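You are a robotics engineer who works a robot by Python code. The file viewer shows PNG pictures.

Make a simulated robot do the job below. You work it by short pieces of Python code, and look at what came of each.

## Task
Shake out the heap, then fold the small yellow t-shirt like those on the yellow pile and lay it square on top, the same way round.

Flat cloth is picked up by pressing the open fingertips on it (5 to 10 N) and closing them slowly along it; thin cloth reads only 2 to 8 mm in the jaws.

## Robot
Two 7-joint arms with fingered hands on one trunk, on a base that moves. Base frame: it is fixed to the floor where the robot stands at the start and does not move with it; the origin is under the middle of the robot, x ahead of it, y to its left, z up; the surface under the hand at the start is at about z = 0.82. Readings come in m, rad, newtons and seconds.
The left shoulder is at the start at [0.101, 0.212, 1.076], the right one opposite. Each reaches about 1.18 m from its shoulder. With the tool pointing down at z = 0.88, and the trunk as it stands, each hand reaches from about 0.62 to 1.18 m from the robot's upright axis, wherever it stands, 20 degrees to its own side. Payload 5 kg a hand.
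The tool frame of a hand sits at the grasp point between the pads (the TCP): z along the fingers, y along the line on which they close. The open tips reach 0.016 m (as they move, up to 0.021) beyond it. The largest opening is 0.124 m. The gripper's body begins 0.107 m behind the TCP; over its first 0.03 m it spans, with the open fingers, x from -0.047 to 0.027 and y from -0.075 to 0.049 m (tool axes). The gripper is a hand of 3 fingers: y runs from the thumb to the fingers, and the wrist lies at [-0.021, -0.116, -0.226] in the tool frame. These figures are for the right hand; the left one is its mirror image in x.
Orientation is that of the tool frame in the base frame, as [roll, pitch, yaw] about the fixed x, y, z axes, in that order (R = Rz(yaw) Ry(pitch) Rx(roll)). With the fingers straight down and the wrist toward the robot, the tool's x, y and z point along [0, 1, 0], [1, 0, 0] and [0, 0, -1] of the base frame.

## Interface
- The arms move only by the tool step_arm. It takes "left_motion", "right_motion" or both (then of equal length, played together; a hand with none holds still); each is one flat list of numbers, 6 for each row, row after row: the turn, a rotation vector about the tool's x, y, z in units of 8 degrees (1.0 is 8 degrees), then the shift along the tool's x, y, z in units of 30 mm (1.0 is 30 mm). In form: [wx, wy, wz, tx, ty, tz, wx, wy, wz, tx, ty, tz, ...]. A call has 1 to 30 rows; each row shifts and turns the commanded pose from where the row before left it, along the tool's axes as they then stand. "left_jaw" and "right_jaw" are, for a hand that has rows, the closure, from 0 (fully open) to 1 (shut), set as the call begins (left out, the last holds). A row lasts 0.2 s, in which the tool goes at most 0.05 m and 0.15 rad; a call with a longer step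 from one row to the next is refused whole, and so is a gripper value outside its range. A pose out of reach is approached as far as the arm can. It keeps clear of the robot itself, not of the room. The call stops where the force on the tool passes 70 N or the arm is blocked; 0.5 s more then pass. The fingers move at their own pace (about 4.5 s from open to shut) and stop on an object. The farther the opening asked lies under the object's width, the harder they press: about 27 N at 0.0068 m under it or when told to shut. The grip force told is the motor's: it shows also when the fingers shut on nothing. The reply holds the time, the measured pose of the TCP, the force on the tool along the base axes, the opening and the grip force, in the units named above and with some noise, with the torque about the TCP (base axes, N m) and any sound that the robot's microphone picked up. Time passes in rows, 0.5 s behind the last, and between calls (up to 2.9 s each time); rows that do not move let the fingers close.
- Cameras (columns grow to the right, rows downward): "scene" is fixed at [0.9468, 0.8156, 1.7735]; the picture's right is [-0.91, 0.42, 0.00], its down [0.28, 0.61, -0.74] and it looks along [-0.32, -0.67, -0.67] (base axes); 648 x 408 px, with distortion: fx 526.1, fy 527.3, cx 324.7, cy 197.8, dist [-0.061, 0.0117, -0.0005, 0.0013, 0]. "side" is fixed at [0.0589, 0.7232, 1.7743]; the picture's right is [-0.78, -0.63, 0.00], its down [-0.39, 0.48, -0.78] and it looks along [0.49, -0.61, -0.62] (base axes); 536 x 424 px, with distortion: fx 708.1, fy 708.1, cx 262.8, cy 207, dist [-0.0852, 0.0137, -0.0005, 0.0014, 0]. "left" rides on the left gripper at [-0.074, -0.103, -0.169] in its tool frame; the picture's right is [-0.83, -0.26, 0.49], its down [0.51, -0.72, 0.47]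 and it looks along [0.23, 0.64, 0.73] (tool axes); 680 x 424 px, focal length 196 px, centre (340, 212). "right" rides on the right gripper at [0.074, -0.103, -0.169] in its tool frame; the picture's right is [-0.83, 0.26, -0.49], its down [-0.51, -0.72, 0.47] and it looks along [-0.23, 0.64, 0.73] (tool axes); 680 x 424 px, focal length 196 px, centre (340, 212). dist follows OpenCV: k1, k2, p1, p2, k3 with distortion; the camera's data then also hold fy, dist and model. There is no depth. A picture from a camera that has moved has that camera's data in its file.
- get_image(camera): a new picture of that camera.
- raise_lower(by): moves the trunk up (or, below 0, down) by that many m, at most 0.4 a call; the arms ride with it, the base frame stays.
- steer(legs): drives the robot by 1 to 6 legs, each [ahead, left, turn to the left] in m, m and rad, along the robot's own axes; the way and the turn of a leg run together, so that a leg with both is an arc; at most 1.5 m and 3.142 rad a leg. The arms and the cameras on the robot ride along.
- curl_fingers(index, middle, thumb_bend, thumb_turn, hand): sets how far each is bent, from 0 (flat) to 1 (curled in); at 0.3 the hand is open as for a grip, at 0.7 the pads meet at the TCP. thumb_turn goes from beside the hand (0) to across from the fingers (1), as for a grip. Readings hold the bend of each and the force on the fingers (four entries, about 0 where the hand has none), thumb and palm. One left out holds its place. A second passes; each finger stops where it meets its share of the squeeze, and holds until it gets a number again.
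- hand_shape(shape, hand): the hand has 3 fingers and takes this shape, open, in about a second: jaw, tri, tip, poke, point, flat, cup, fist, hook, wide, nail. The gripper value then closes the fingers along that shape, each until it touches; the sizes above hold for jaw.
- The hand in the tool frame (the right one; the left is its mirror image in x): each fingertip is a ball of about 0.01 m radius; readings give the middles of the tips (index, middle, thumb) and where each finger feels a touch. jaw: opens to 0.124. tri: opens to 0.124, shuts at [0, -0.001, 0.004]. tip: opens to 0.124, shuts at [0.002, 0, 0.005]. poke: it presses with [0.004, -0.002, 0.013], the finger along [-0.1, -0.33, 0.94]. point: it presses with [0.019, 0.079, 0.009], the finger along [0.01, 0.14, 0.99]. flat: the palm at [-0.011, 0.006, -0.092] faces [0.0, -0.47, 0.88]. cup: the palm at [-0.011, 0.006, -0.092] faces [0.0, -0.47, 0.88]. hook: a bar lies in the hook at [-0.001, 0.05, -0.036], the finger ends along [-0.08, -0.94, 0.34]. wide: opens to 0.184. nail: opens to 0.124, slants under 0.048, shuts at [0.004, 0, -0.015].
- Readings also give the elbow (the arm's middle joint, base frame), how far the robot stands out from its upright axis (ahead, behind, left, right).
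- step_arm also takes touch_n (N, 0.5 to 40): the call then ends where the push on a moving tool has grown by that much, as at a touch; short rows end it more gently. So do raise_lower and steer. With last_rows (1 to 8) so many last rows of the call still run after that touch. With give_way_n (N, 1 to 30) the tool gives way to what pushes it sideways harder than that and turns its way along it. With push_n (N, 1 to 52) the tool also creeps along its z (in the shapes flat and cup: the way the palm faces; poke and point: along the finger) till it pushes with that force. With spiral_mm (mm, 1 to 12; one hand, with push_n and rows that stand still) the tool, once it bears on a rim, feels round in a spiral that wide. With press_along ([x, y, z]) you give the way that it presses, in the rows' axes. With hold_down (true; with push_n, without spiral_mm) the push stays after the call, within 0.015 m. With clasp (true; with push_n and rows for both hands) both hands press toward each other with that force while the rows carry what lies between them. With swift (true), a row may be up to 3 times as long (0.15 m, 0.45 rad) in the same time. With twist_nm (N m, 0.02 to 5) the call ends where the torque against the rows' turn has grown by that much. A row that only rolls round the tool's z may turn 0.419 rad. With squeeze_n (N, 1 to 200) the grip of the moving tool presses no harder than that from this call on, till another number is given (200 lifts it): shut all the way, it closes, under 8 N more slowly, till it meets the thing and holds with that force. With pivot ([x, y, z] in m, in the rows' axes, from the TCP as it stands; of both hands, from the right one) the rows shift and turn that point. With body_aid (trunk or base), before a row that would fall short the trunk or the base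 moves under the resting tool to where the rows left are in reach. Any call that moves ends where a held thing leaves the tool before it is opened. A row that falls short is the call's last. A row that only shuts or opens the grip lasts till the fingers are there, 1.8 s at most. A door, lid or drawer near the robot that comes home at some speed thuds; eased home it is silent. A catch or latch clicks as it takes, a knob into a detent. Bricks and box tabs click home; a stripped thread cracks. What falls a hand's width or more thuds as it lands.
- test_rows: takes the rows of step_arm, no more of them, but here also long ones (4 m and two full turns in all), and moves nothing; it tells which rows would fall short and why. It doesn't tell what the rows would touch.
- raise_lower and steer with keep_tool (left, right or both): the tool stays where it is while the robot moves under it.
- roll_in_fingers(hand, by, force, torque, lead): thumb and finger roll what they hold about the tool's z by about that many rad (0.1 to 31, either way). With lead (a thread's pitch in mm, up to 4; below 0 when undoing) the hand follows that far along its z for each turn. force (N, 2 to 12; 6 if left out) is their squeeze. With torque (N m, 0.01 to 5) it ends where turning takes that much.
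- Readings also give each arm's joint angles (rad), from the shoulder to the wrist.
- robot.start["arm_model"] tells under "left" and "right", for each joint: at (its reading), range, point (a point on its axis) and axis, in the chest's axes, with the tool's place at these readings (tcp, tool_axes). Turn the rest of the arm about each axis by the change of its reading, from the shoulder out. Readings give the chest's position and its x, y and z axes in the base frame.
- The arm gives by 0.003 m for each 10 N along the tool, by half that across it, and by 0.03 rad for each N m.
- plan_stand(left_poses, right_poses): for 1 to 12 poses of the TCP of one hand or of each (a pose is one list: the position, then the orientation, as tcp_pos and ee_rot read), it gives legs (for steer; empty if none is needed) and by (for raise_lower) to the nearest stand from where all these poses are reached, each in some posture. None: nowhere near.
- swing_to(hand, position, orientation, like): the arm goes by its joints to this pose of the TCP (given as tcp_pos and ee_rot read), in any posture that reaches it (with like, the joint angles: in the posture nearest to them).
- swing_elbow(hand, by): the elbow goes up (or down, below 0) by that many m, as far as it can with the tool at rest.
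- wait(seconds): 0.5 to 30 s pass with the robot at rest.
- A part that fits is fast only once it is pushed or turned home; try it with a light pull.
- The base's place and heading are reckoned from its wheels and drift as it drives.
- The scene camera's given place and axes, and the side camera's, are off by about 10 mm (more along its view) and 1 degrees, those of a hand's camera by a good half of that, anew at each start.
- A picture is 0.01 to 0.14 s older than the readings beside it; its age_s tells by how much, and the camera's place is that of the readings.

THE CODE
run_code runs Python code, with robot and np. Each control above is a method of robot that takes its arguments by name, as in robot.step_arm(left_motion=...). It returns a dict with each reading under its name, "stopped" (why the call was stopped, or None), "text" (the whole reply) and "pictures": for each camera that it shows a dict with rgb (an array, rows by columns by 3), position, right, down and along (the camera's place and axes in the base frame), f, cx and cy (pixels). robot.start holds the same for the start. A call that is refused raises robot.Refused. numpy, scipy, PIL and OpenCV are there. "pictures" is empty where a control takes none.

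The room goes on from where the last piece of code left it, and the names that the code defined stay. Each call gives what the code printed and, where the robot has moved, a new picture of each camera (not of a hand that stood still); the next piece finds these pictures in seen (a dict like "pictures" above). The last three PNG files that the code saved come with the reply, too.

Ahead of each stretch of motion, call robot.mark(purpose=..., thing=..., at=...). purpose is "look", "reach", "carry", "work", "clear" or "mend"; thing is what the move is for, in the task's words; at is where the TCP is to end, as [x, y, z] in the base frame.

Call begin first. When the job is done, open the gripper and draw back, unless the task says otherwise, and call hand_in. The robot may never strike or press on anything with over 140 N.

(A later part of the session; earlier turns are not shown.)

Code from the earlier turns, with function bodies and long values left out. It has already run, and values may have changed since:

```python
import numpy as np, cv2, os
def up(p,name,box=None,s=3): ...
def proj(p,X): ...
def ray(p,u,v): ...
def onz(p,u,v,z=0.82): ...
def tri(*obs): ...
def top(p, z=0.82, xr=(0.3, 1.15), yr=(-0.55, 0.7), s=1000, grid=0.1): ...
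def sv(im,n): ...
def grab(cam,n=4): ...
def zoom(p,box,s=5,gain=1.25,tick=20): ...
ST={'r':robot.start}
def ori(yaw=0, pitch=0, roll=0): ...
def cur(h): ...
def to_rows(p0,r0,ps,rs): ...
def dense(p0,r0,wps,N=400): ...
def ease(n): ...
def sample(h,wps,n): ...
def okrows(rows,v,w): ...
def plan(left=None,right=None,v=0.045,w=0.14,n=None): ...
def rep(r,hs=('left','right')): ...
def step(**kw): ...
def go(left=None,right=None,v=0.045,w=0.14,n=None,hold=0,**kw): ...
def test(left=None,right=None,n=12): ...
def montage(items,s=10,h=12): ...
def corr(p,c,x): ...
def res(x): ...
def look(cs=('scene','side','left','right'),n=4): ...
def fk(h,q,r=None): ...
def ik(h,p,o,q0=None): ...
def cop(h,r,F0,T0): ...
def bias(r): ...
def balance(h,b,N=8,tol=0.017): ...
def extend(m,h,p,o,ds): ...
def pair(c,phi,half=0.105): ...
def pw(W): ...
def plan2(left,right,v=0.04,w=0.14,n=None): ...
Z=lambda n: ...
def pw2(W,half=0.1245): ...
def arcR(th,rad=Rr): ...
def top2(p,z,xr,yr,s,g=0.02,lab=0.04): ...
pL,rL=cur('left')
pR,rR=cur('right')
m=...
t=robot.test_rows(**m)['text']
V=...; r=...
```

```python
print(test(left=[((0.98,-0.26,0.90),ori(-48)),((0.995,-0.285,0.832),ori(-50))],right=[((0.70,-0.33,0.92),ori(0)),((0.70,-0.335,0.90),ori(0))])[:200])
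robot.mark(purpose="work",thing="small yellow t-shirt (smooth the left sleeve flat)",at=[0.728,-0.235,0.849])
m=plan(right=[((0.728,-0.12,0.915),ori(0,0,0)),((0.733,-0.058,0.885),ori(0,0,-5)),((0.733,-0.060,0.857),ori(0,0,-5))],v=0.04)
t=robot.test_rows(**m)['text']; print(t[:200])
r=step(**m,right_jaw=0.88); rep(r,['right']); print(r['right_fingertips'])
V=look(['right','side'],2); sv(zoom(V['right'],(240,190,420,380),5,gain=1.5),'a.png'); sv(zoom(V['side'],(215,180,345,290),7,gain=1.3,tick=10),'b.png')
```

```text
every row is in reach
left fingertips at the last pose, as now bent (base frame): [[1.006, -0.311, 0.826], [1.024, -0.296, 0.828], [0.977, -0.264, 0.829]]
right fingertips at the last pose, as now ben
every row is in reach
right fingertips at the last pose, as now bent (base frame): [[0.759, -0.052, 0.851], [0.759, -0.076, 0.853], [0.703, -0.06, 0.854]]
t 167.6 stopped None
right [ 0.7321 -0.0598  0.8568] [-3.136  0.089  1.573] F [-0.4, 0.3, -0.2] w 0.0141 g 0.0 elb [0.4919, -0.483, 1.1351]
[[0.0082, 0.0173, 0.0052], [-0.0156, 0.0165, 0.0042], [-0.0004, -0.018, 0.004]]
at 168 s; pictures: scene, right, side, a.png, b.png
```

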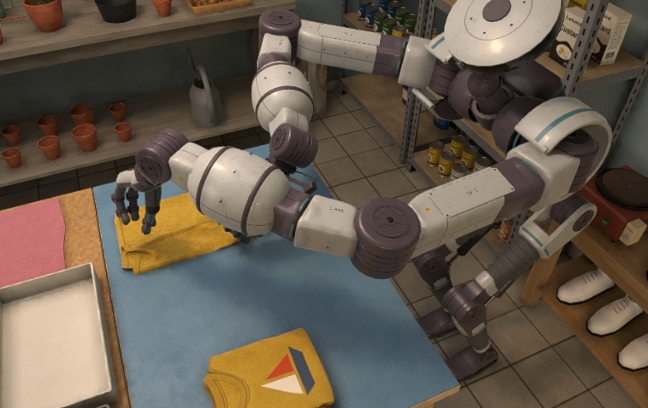

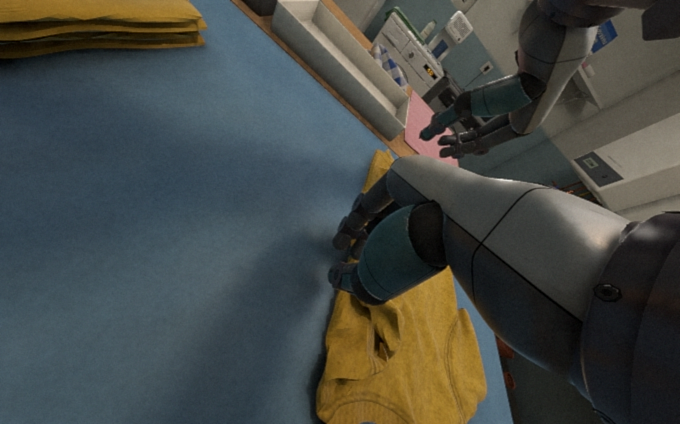

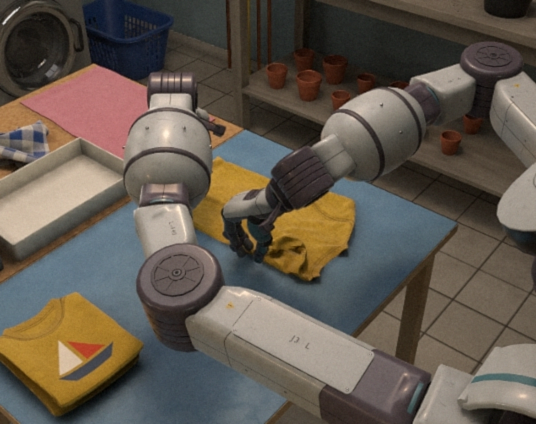

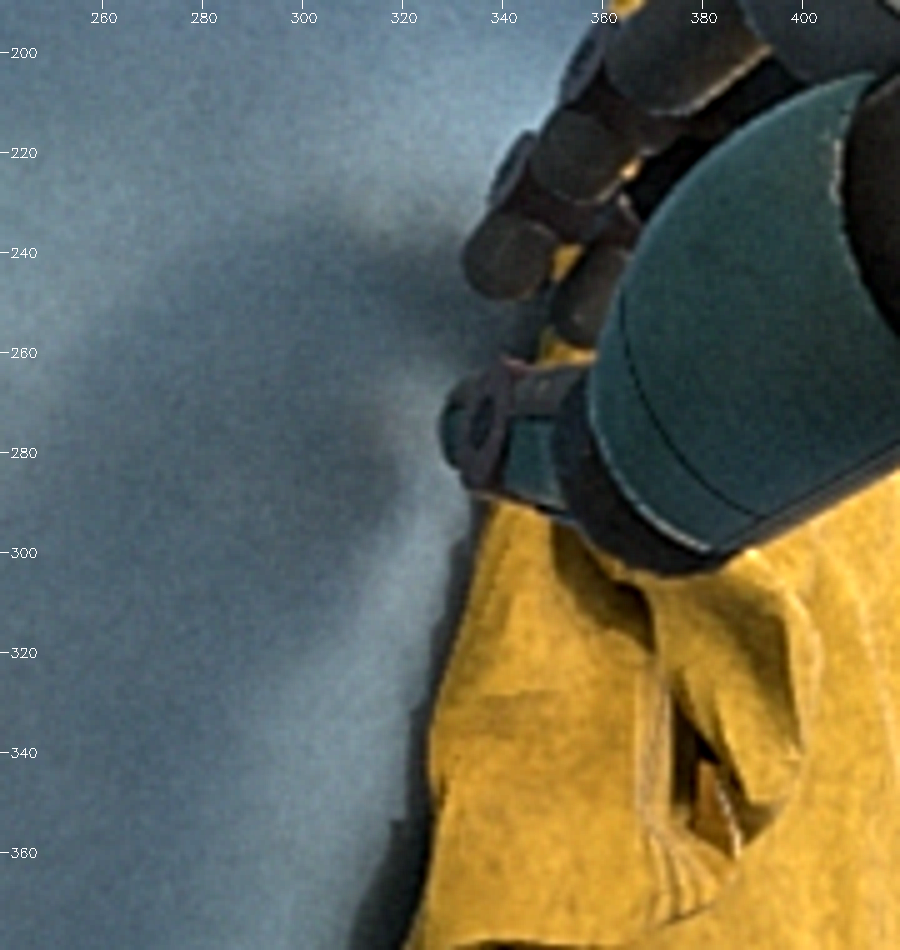

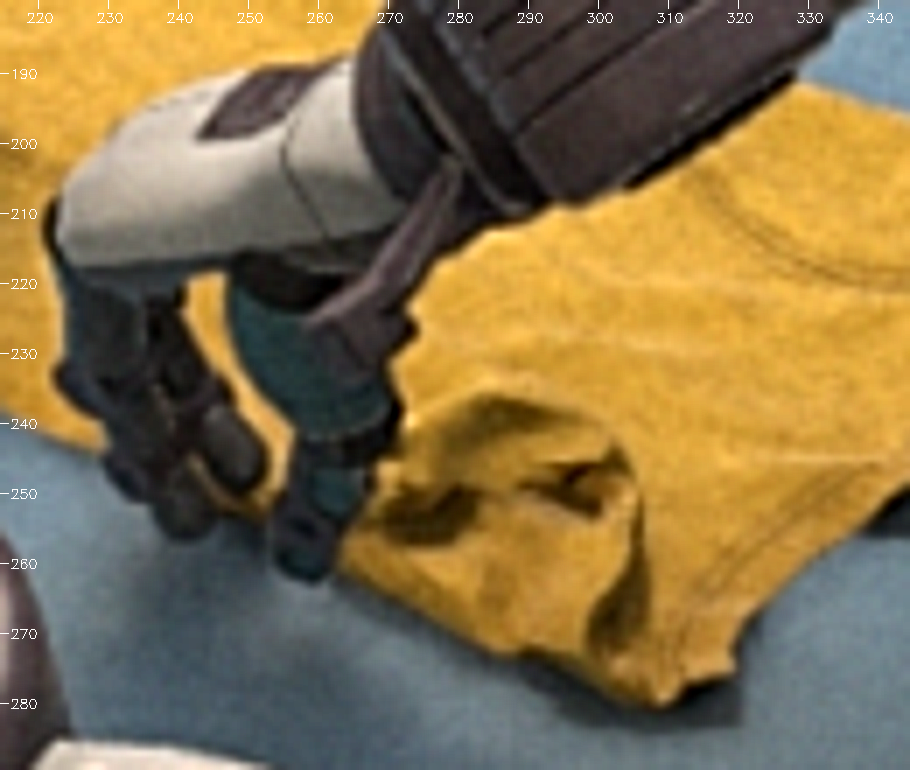

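```python
r=go(right=[((0.730,-0.11,0.856),ori(0,0,0)),((0.724,-0.18,0.857),ori(0,0,5)),((0.718,-0.235,0.851),ori(0,0,8))],v=0.022); rep(r,['right'])
robot.mark(purpose="reach",thing="small yellow t-shirt (right sleeve and hem corner)",at=[0.69,-0.325,0.91])
m=plan2([((0.98,-0.19,0.925),ori(-57,0,8)),((0.992,-0.283,0.895),ori(-50,0,0))],[((0.71,-0.262,0.885),ori(0,0,6)),((0.69,-0.325,0.92),ori(0,0,0))],v=0.035)
t=robot.test_rows(**m)['text']; print(t[:200])
r=step(**m,left_jaw=0.52,right_jaw=0.62); rep(r)
V=look(n=3)
B=((0.56,1.08),(-0.40,-0.02),1800)
sv(np.hstack([top2(V['left'],0.83,*B),top2(V['right'],0.83,*B)]),'a.png')
```

```text
t 171.0 stopped None
right [ 0.7177 -0.2349  0.8512] [-3.142 -0.137  1.571] F [-0.2, -0.2, -0.1] w 0.0141 g 0.1 elb [0.327, -0.634, 1.0981]
every row is in reach
left fingertips at the last pose, as now bent (base frame): [[1.003, -0.309, 0.89], [1.021, -0.294, 0.891], [0.974, -0.262, 0.892]]
right fingertips at the last pose, as now bent
t 173.3 stopped None
left [ 0.9916 -0.2833  0.895 ] [3.138 0.    0.695] F [0.1, -0.2, -0.1] w 0.0576 g 0.1 elb [0.546, 0.032, 1.0929]
right [ 0.6899 -0.3252  0.9199] [ 3.138e+00 -2.000e-03  1.571e+00] F [-0.3, 0.0, -0.2] w 0.0459 g 0.0 elb [0.2639, -0.662, 1.1059]
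at 173 s; pictures: scene, right, left, side, a.png
```

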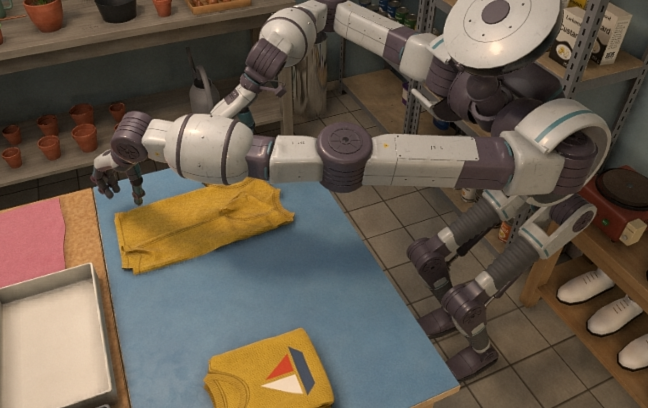

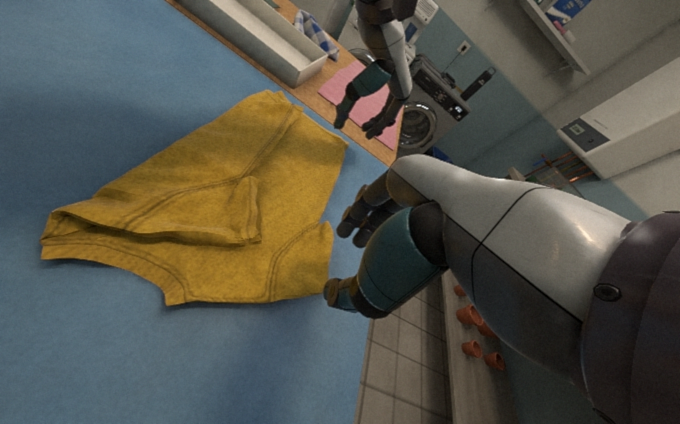

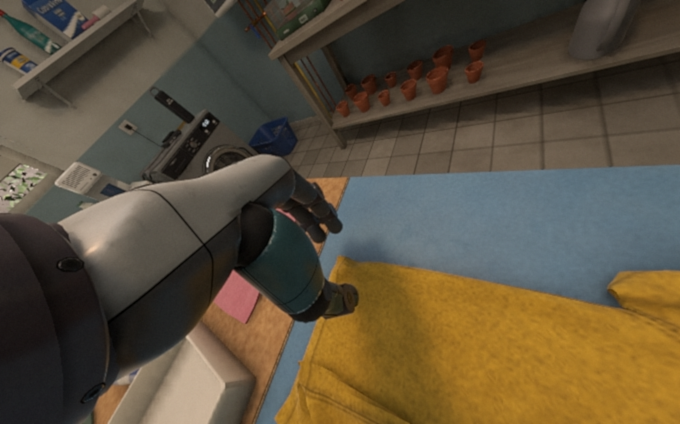

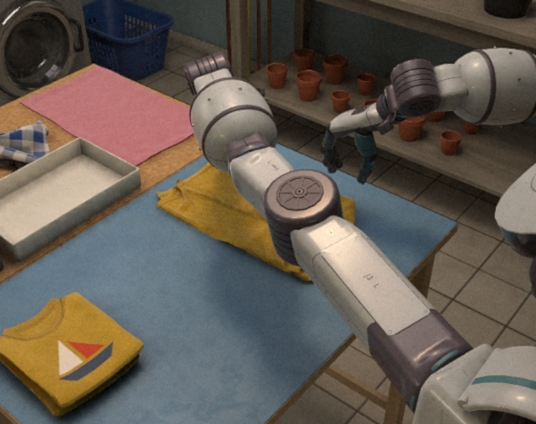

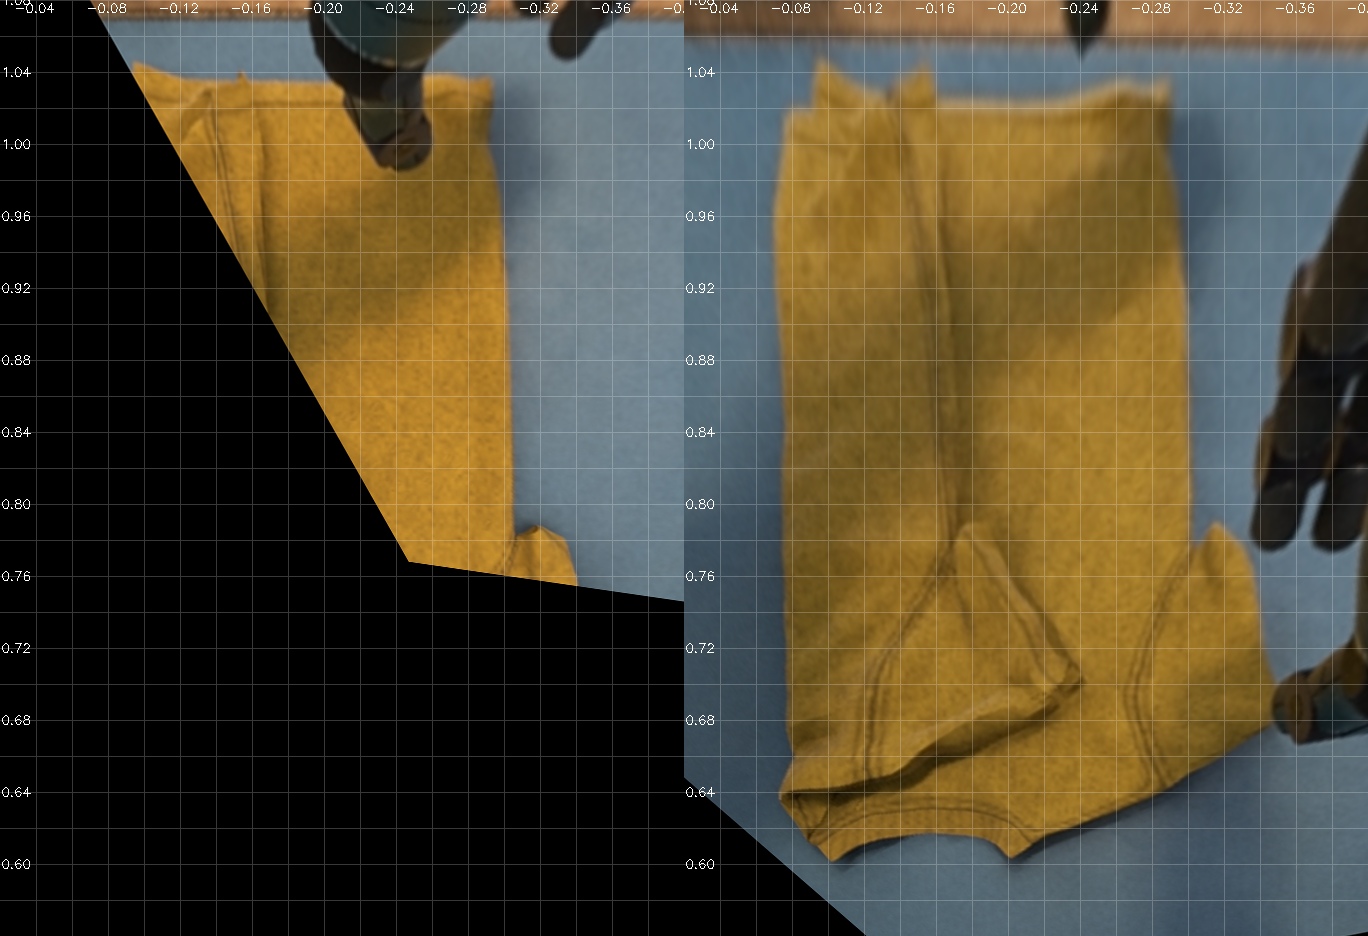

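```python
V=look()
rep(ST['r'])
a=top2(V['scene'],0.825,(0.52,1.10),(-0.46,0.05),1400)
b=top2(V['side'],0.825,(0.52,1.10),(-0.46,0.05),1400)
sv(np.hstack([a,b]),'a.png')
sv(np.vstack([V['left']['rgb'],V['right']['rgb']]),'b.png')
sv(np.hstack([V['scene']['rgb'],V['side']['rgb'][:408]]),'c.png')
```

```text
t 173.3 stopped None
left [ 0.9916 -0.2833  0.895 ] [3.138 0.    0.695] F [0.1, -0.2, -0.1] w 0.0576 g 0.1 elb [0.546, 0.032, 1.0929]
right [ 0.6899 -0.3252  0.9199] [ 3.138e+00 -2.000e-03  1.571e+00] F [-0.3, 0.0, -0.2] w 0.0459 g 0.0 elb [0.2639, -0.662, 1.1059]
at 173 s; pictures: a.png, b.png, c.png
```

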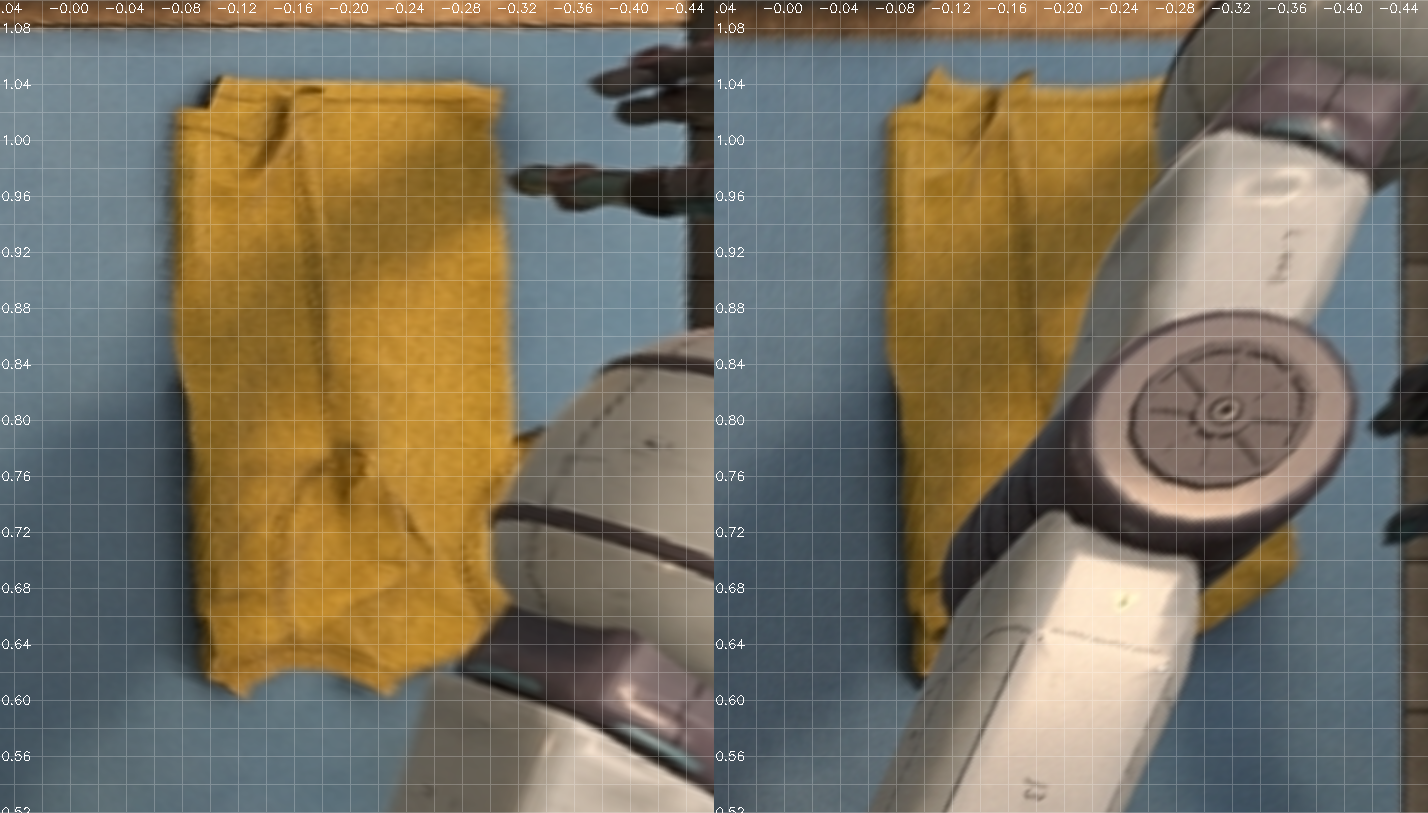

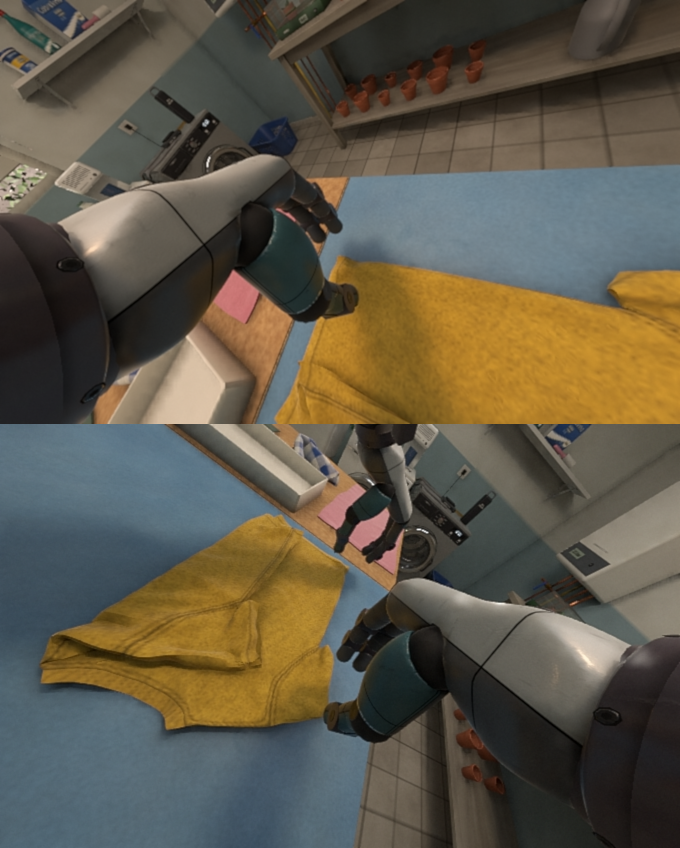

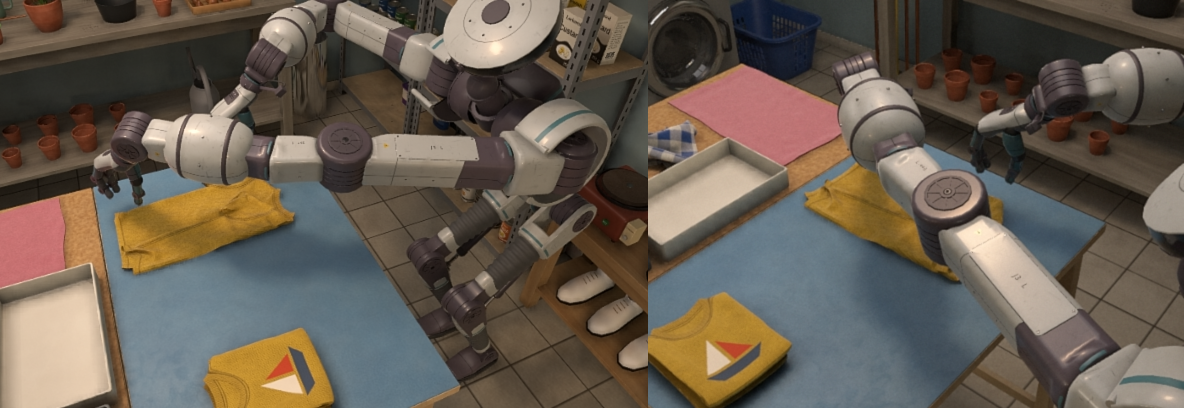

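```python
a=top2(V['right'],0.826,(0.56,0.90),(-0.42,-0.04),2200)
b=top2(V['left'],0.826,(0.72,1.06),(-0.42,-0.12),2200)
sv(np.hstack([a,b]),'a.png')
sv(zoom(V['right'],(20,60,420,340),3.2),'b.png')
r=ST['r']
print({k:r[k] for k in r if 'tip' in k})
```

```text
Traceback (most recent call last):
  File "code72", line 3, in <module>
    sv(np.hstack([a,b]),'a.png')
       ~~~~~~~~~^^^^^^^
ValueError: all the input array dimensions except for the concatenation axis must match exactly, but along dimension 0, the array at index 0 has size 748 and the array at index 1 has size 749
at 173 s; pictures: none, as the robot has not moved
```

```python
def hs(*ims):
    h=min(i.shape[0] for i in ims); return np.hstack([i[:h] for i in ims])
sv(hs(a,b),'a.png')
sv(zoom(V['right'],(20,60,420,340),3.2),'b.png')
r=ST['r']
print({k:r[k] for k in r if 'tip' in k})
```

```text
{'left_fingertips': [[-0.0075, 0.0395, 0.0044], [0.0158, 0.0391, 0.0036], [-0.0005, -0.04, 0.0031]], 'right_fingertips': [[0.008, 0.0327, 0.0048], [-0.0158, 0.0327, 0.0047], [0.0, -0.0329, 0.0033]]}
at 173 s; pictures: a.png, b.png
```

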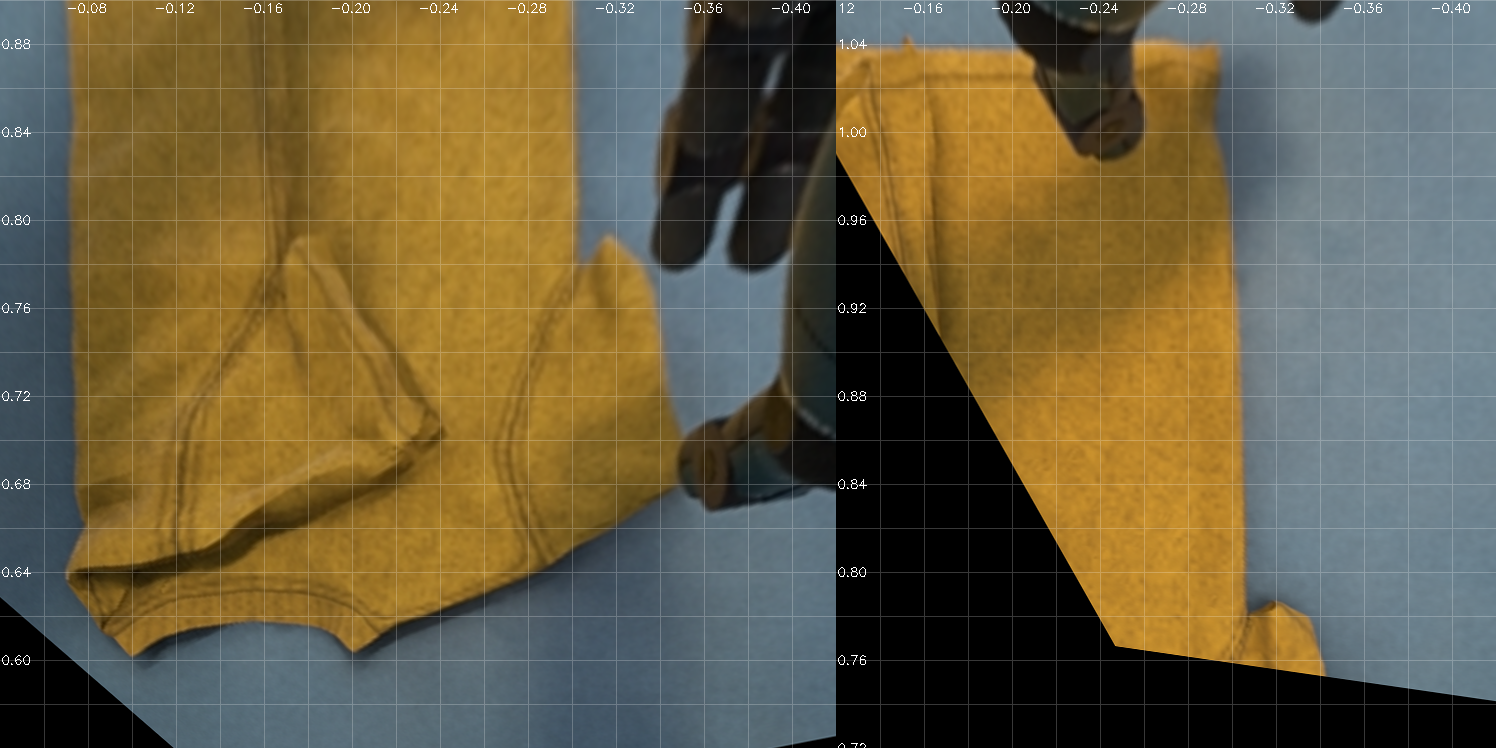

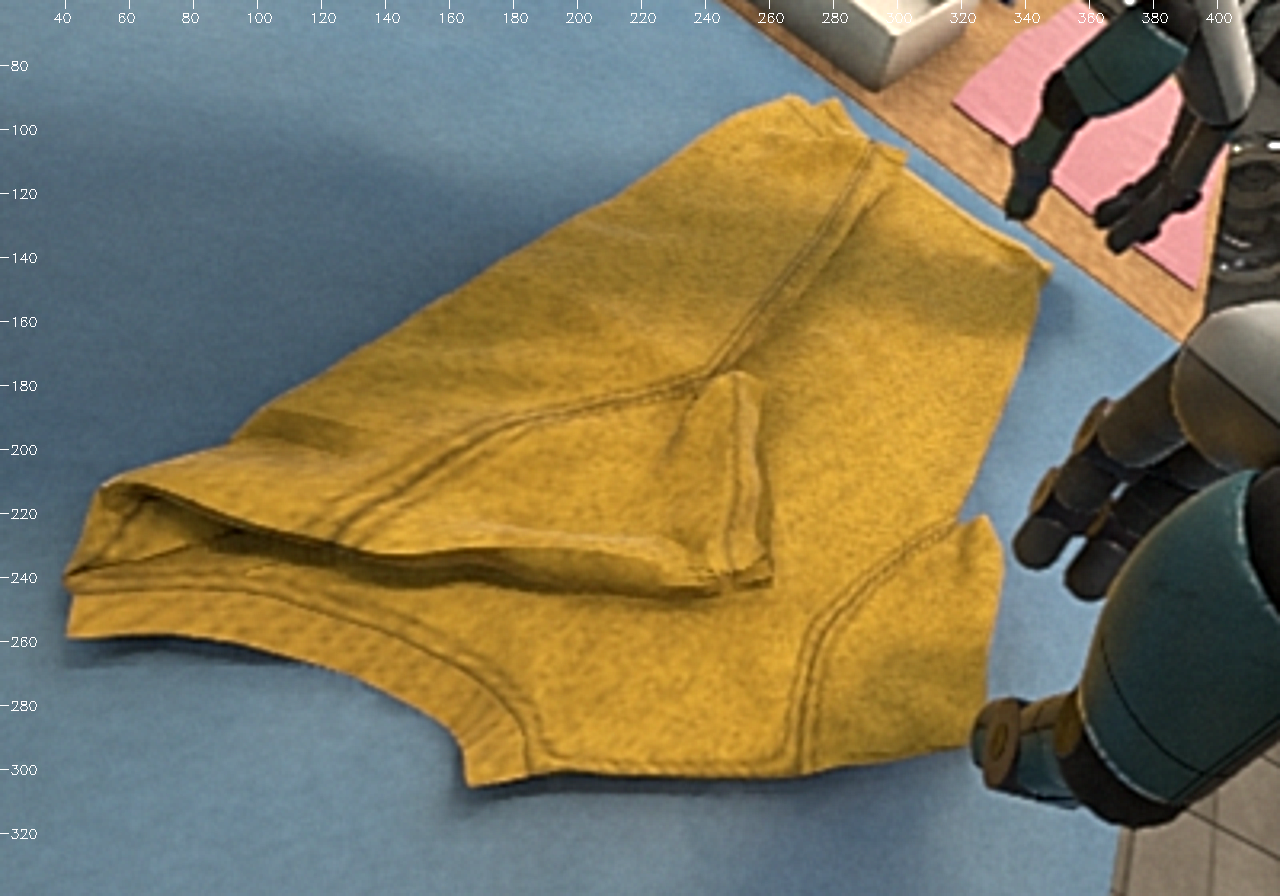

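```python
L0=(np.array([0.995,-0.286,0.846]),ori(-50,0.7)); R0p=(np.array([0.686,-0.327,0.846]),ori(32,0))
Lw=[L0,([0.995,-0.286,0.836],ori(-50,0.7)),([0.995,-0.27,0.875],ori(-50,8)),([0.995,-0.235,0.875],ori(-50,18)),([0.995,-0.215,0.862],ori(-50,25))]
Rw=[R0p,([0.686,-0.327,0.836],ori(32,0)),([0.686,-0.30,0.89],ori(30,-4,-3)),([0.686,-0.245,0.895],ori(28,-8,-7)),([0.686,-0.20,0.868],ori(25,-12,-10))]
m=plan2(Lw,Rw); print(len(m['left_motion'])//6)
print(robot.test_rows(**m)['text'])
```

```text
12
every row is in reach
left fingertips at the last pose, as now bent (base frame): [[1.013, -0.249, 0.874], [1.031, -0.233, 0.875], [0.971, -0.187, 0.842]]
right fingertips at the last pose, as now bent (base frame): [[0.712, -0.182, 0.855], [0.722, -0.203, 0.859], [0.655, -0.214, 0.871]]
at 173 s; pictures: scene, side
```

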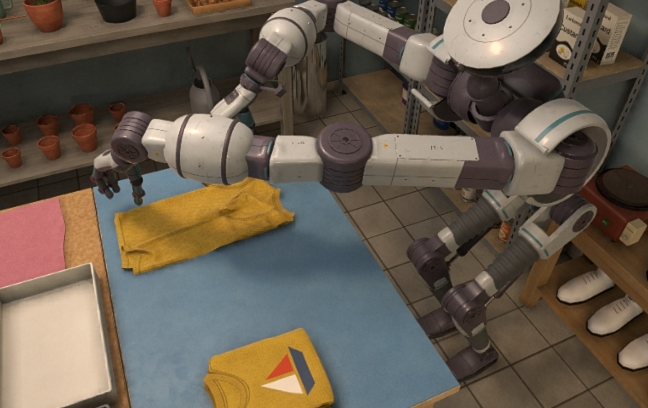

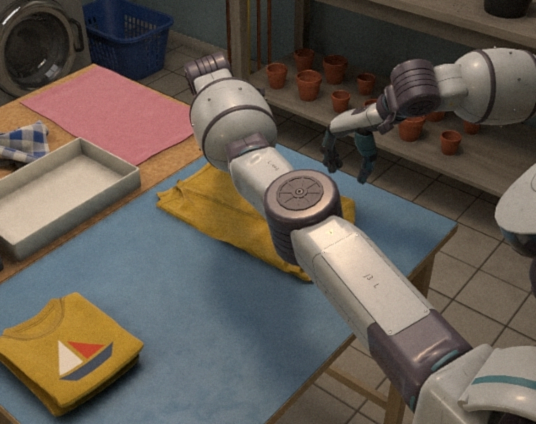

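```python
robot.mark(purpose='reach',thing='right side of the small yellow t-shirt',at=[0.995,-0.286,0.836])
Lw=[([0.995,-0.286,0.862],ori(-50,0.7)),L0]; Rw=[([0.686,-0.327,0.865],ori(30,0)),R0p]
m=plan2(Lw,Rw); r=step(**{k:x+Z(1) for k,x in m.items()}); rep(r)
b=bias(r)
r=step(left_motion=Z(6),right_motion=Z(6),push_n=8); rep(r)
for h in ('left','right'): print(h,cop(h,r,*b[h]))
V=look(('left','right'))
sv(np.vstack([zoom(V['left'],(200,150,500,380),3),zoom(V['right'],(200,150,500,380),3)]),'a.png')
```

```text
t 175.9 stopped None
left [ 0.9951 -0.2853  0.8462] [ 3.129e+00 -2.000e-03  7.020e-01] F [0.1, -0.2, -0.2] w 0.0576 g 0.0 elb [0.544, 0.029, 1.069]
right [ 0.6858 -0.3274  0.846 ] [-3.138  0.     2.129] F [-0.4, 0.1, -0.2] w 0.0459 g 0.1 elb [0.2438, -0.6701, 1.0869]
t 177.6 stopped None
left [ 0.9926 -0.2856  0.8362] [ 3.135 -0.005  0.7  ] F [2.1, -0.1, 7.9] w 0.0583 g 0.0 elb [0.5429, 0.0242, 1.0639]
right [ 0.6861 -0.3265  0.8382] [3.134e+00 2.000e-03 2.128e+00] F [0.4, -1.2, 6.8] w 0.0474 g 0.0 elb [0.2429, -0.67, 1.0841]
left (array([2. , 0.1, 8.1]), array([ 0.003, -0.041, -0.   ]))
right (array([ 0.8, -1.3,  7. ]), array([0.001, 0.036, 0.   ]))
at 178 s; pictures: scene, right, left, side, a.png
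```

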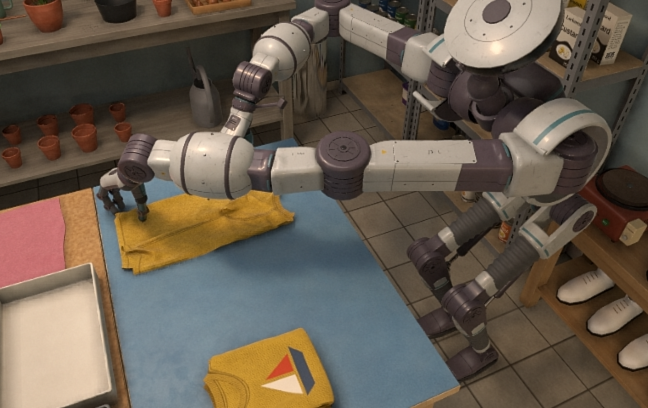

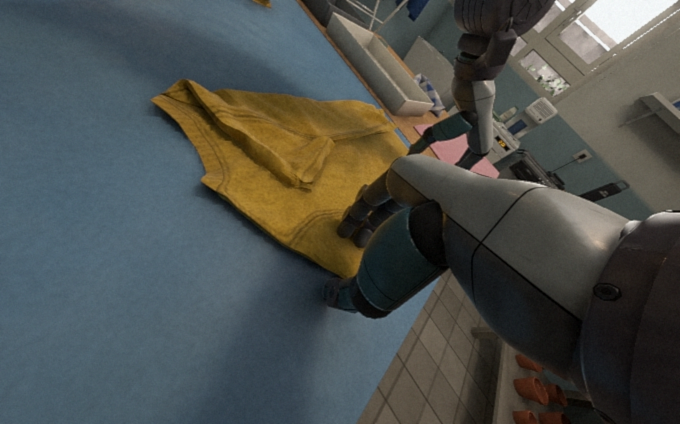

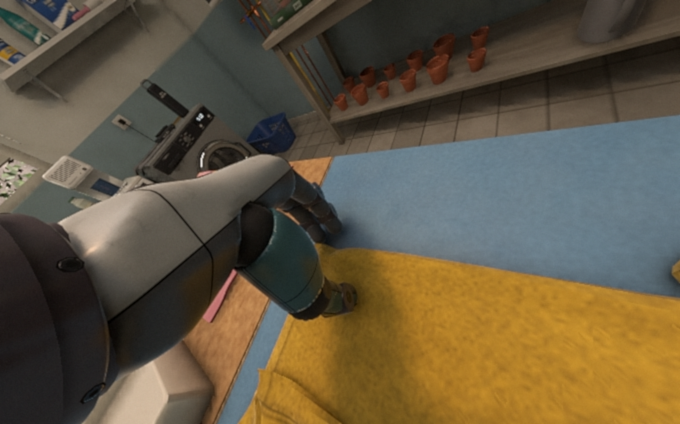

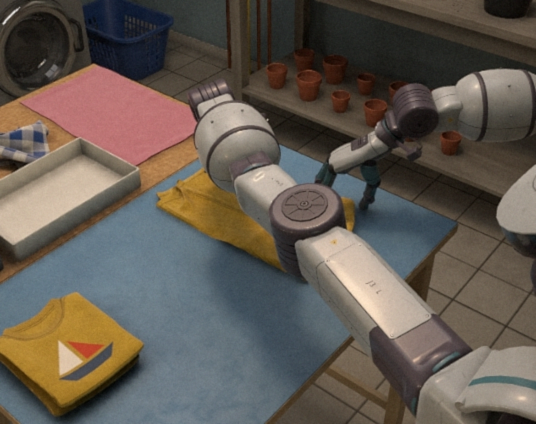

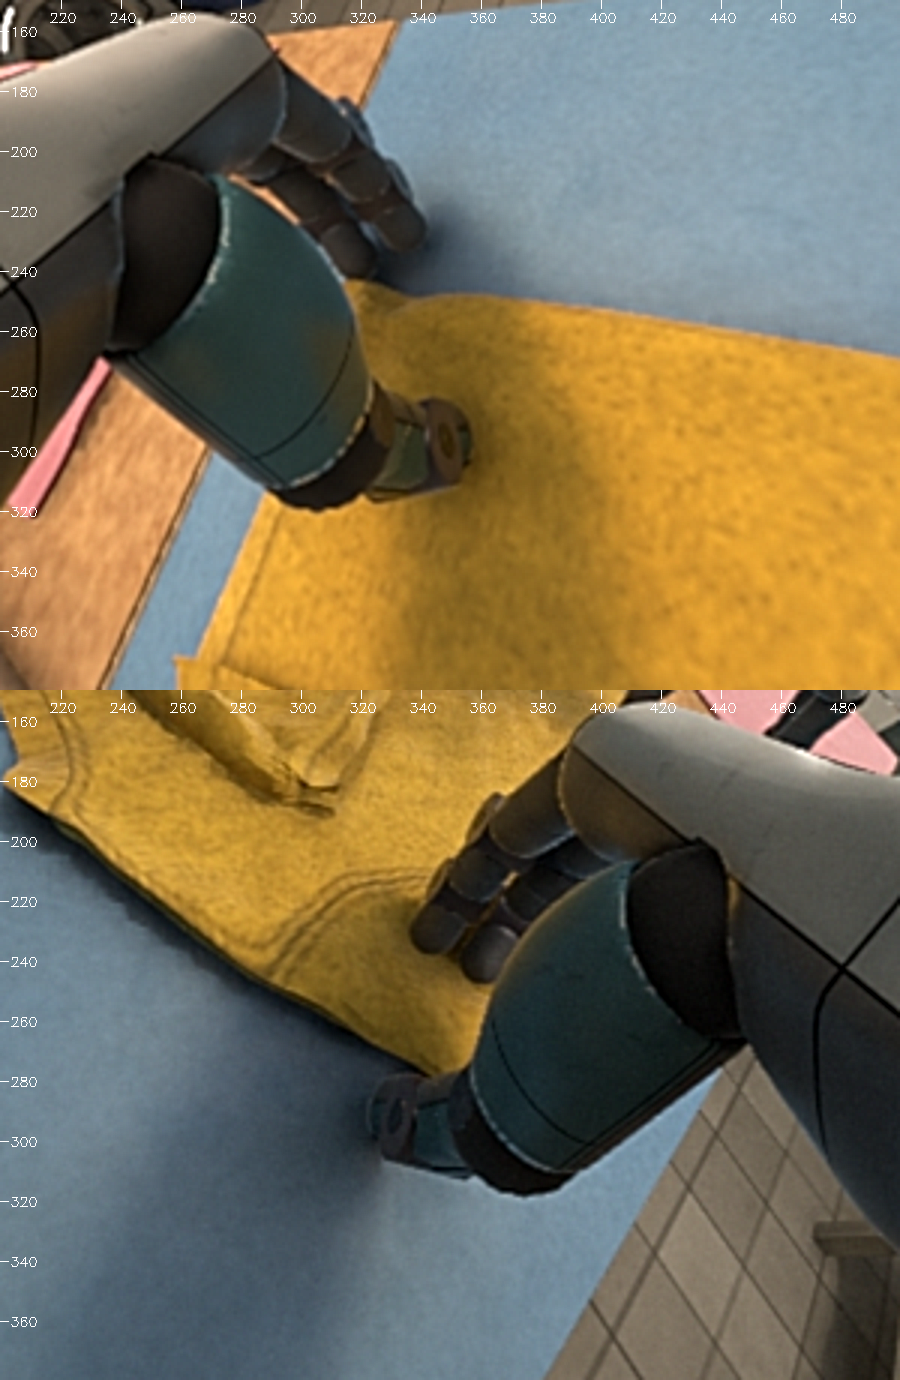

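```python
r=step(left_motion=Z(2),right_motion=Z(2),push_n=8,left_jaw=1.0,right_jaw=1.0); rep(r)
robot.mark(purpose='work',thing='fold the right side of the small yellow t-shirt',at=[0.995,-0.215,0.862])
Lw=[([0.994,-0.282,0.856],ori(-50,2)),([0.994,-0.268,0.874],ori(-50,8))]
Rw=[([0.686,-0.322,0.862],ori(30,0)),([0.686,-0.298,0.89],ori(30,-4,-3))]
m=plan2(Lw,Rw,v=0.025); r=step(**m); rep(r)
V=look()
a=top2(V['scene'],0.83,(0.52,1.10),(-0.42,0.0),1400)
sv(np.vstack([zoom(V['left'],(200,150,560,400),2.6),zoom(V['right'],(140,90,500,340),2.6)]),'a.png'); sv(a,'b.png')
```

```text
t 181.3 stopped None
left [ 0.9928 -0.2862  0.8353] [ 3.133e+00 -2.000e-03  7.020e-01] F [-3.3, 0.5, 7.8] w 0.0004 g 26.8 elb [0.5409, 0.021, 1.0641]
right [ 0.6859 -0.3261  0.8388] [3.138e+00 2.000e-03 2.129e+00] F [1.6, 1.8, 7.7] w 0.0 g 27.1 elb [0.2441, -0.67, 1.0839]
t 182.5 stopped None
left [ 0.9959 -0.268   0.8683] [3.004e+00 2.000e-03 6.960e-01] F [-0.6, -1.1, -0.4] w 0.0 g 27.2 elb [0.5741, 0.1351, 1.0561]
right [ 0.6871 -0.2997  0.8851] [-3.065  0.054  2.097] F [0.5, 0.3, -0.4] w 0.0 g 26.7 elb [0.2799, -0.6561, 1.1001]
at 183 s; pictures: scene, right, left, side, a.png, b.png
```

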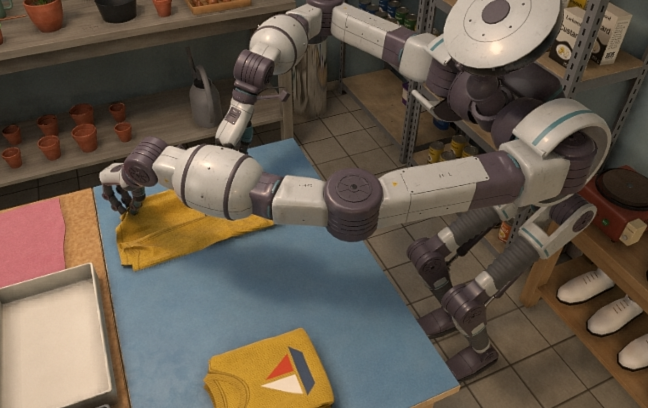

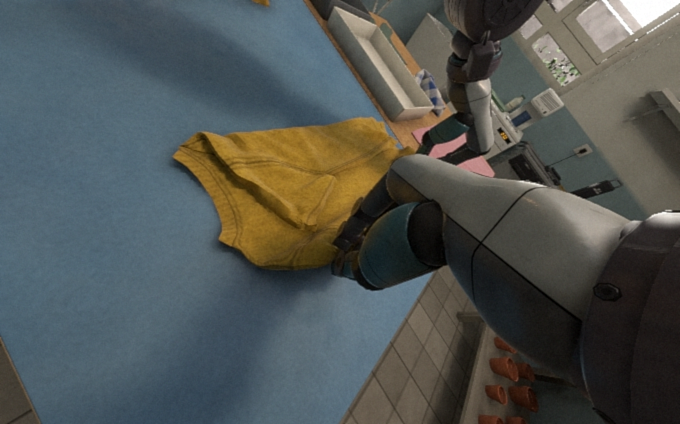

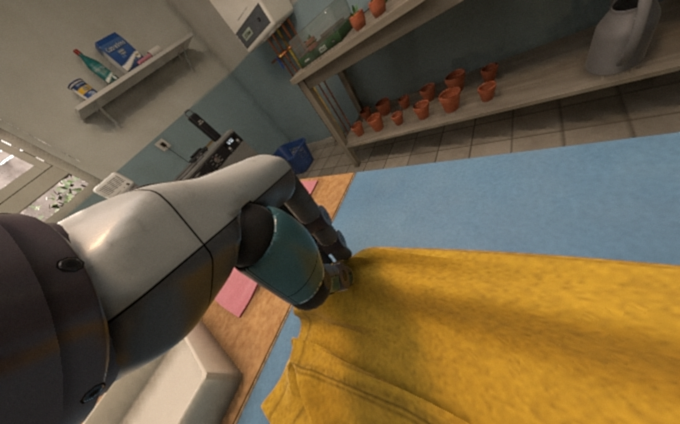

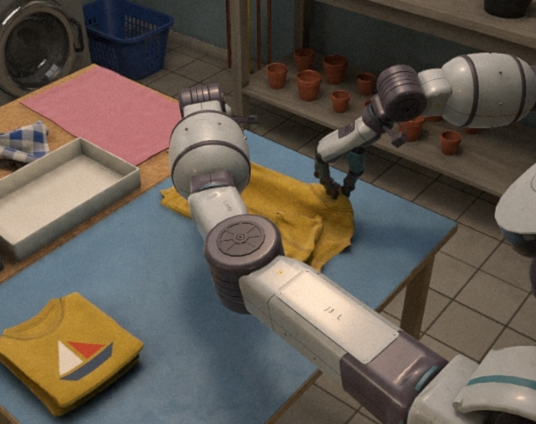

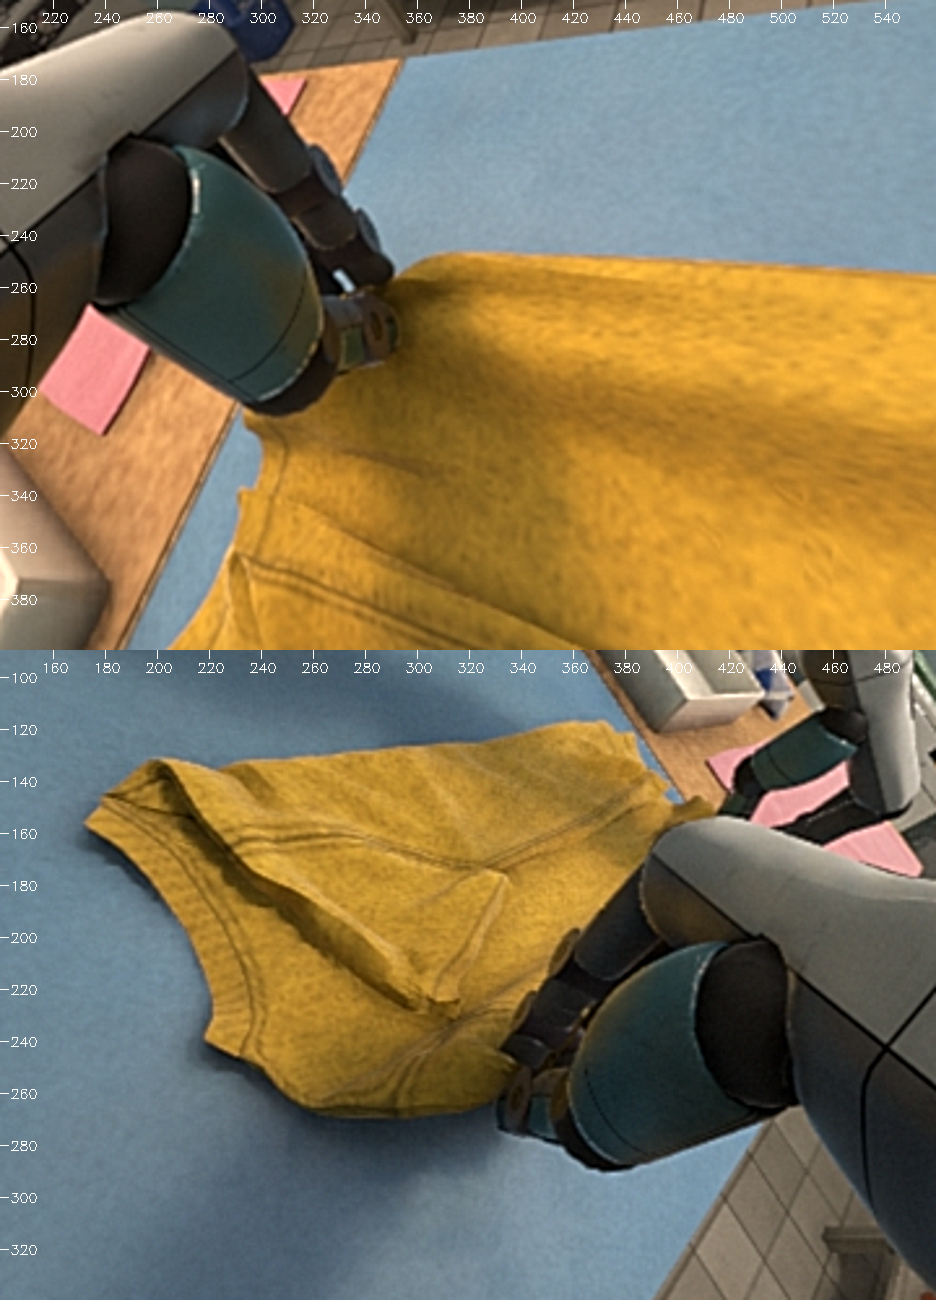

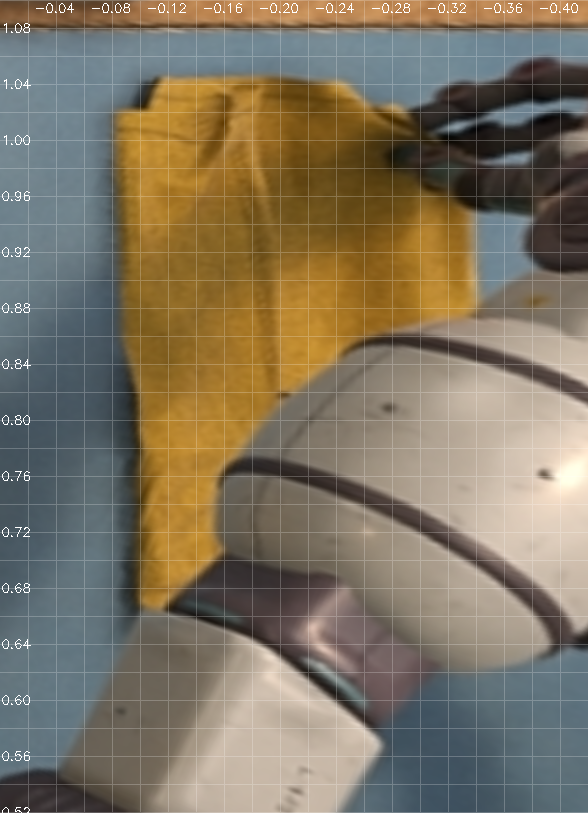

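```python
Lw=[([0.997,-0.245,0.878],ori(-50,16)),([0.998,-0.222,0.868],ori(-50,24))]
Rw=[([0.685,-0.255,0.897],ori(28,-8,-7)),([0.684,-0.215,0.876],ori(25,-12,-10))]
m=plan2(Lw,Rw,v=0.025); print(robot.test_rows(**m)['text'][:200]); r=step(**m); rep(r)
V=look()
a=top2(V['scene'],0.83,(0.52,1.10),(-0.42,0.0),1400); c=top2(V['side'],0.83,(0.52,1.10),(-0.42,0.0),1400)
sv(np.vstack([zoom(V['left'],(200,150,680,424),2.0),zoom(V['right'],(100,90,580,364),2.0)]),'a.png'); sv(hs(a,c),'b.png')
```

```text
every row is in reach
left fingertips at the last pose, as now bent (base frame): [[0.993, -0.228, 0.864], [1.011, -0.212, 0.865], [0.985, -0.208, 0.856]]
right fingertips at the last pose, as now ben
t 184.3 stopped None
left [ 0.9973 -0.222   0.8681] [ 2.721 -0.003  0.702] F [-1.1, -2.2, -0.1] w 0.0 g 26.6 elb [0.575, 0.258, 1.017]
right [ 0.6836 -0.2143  0.8766] [-2.931  0.169  2.004] F [1.5, 0.3, -0.1] w 0.0 g 26.6 elb [0.38, -0.5989, 1.124]
at 184 s; pictures: scene, right, left, side, a.png, b.png
```

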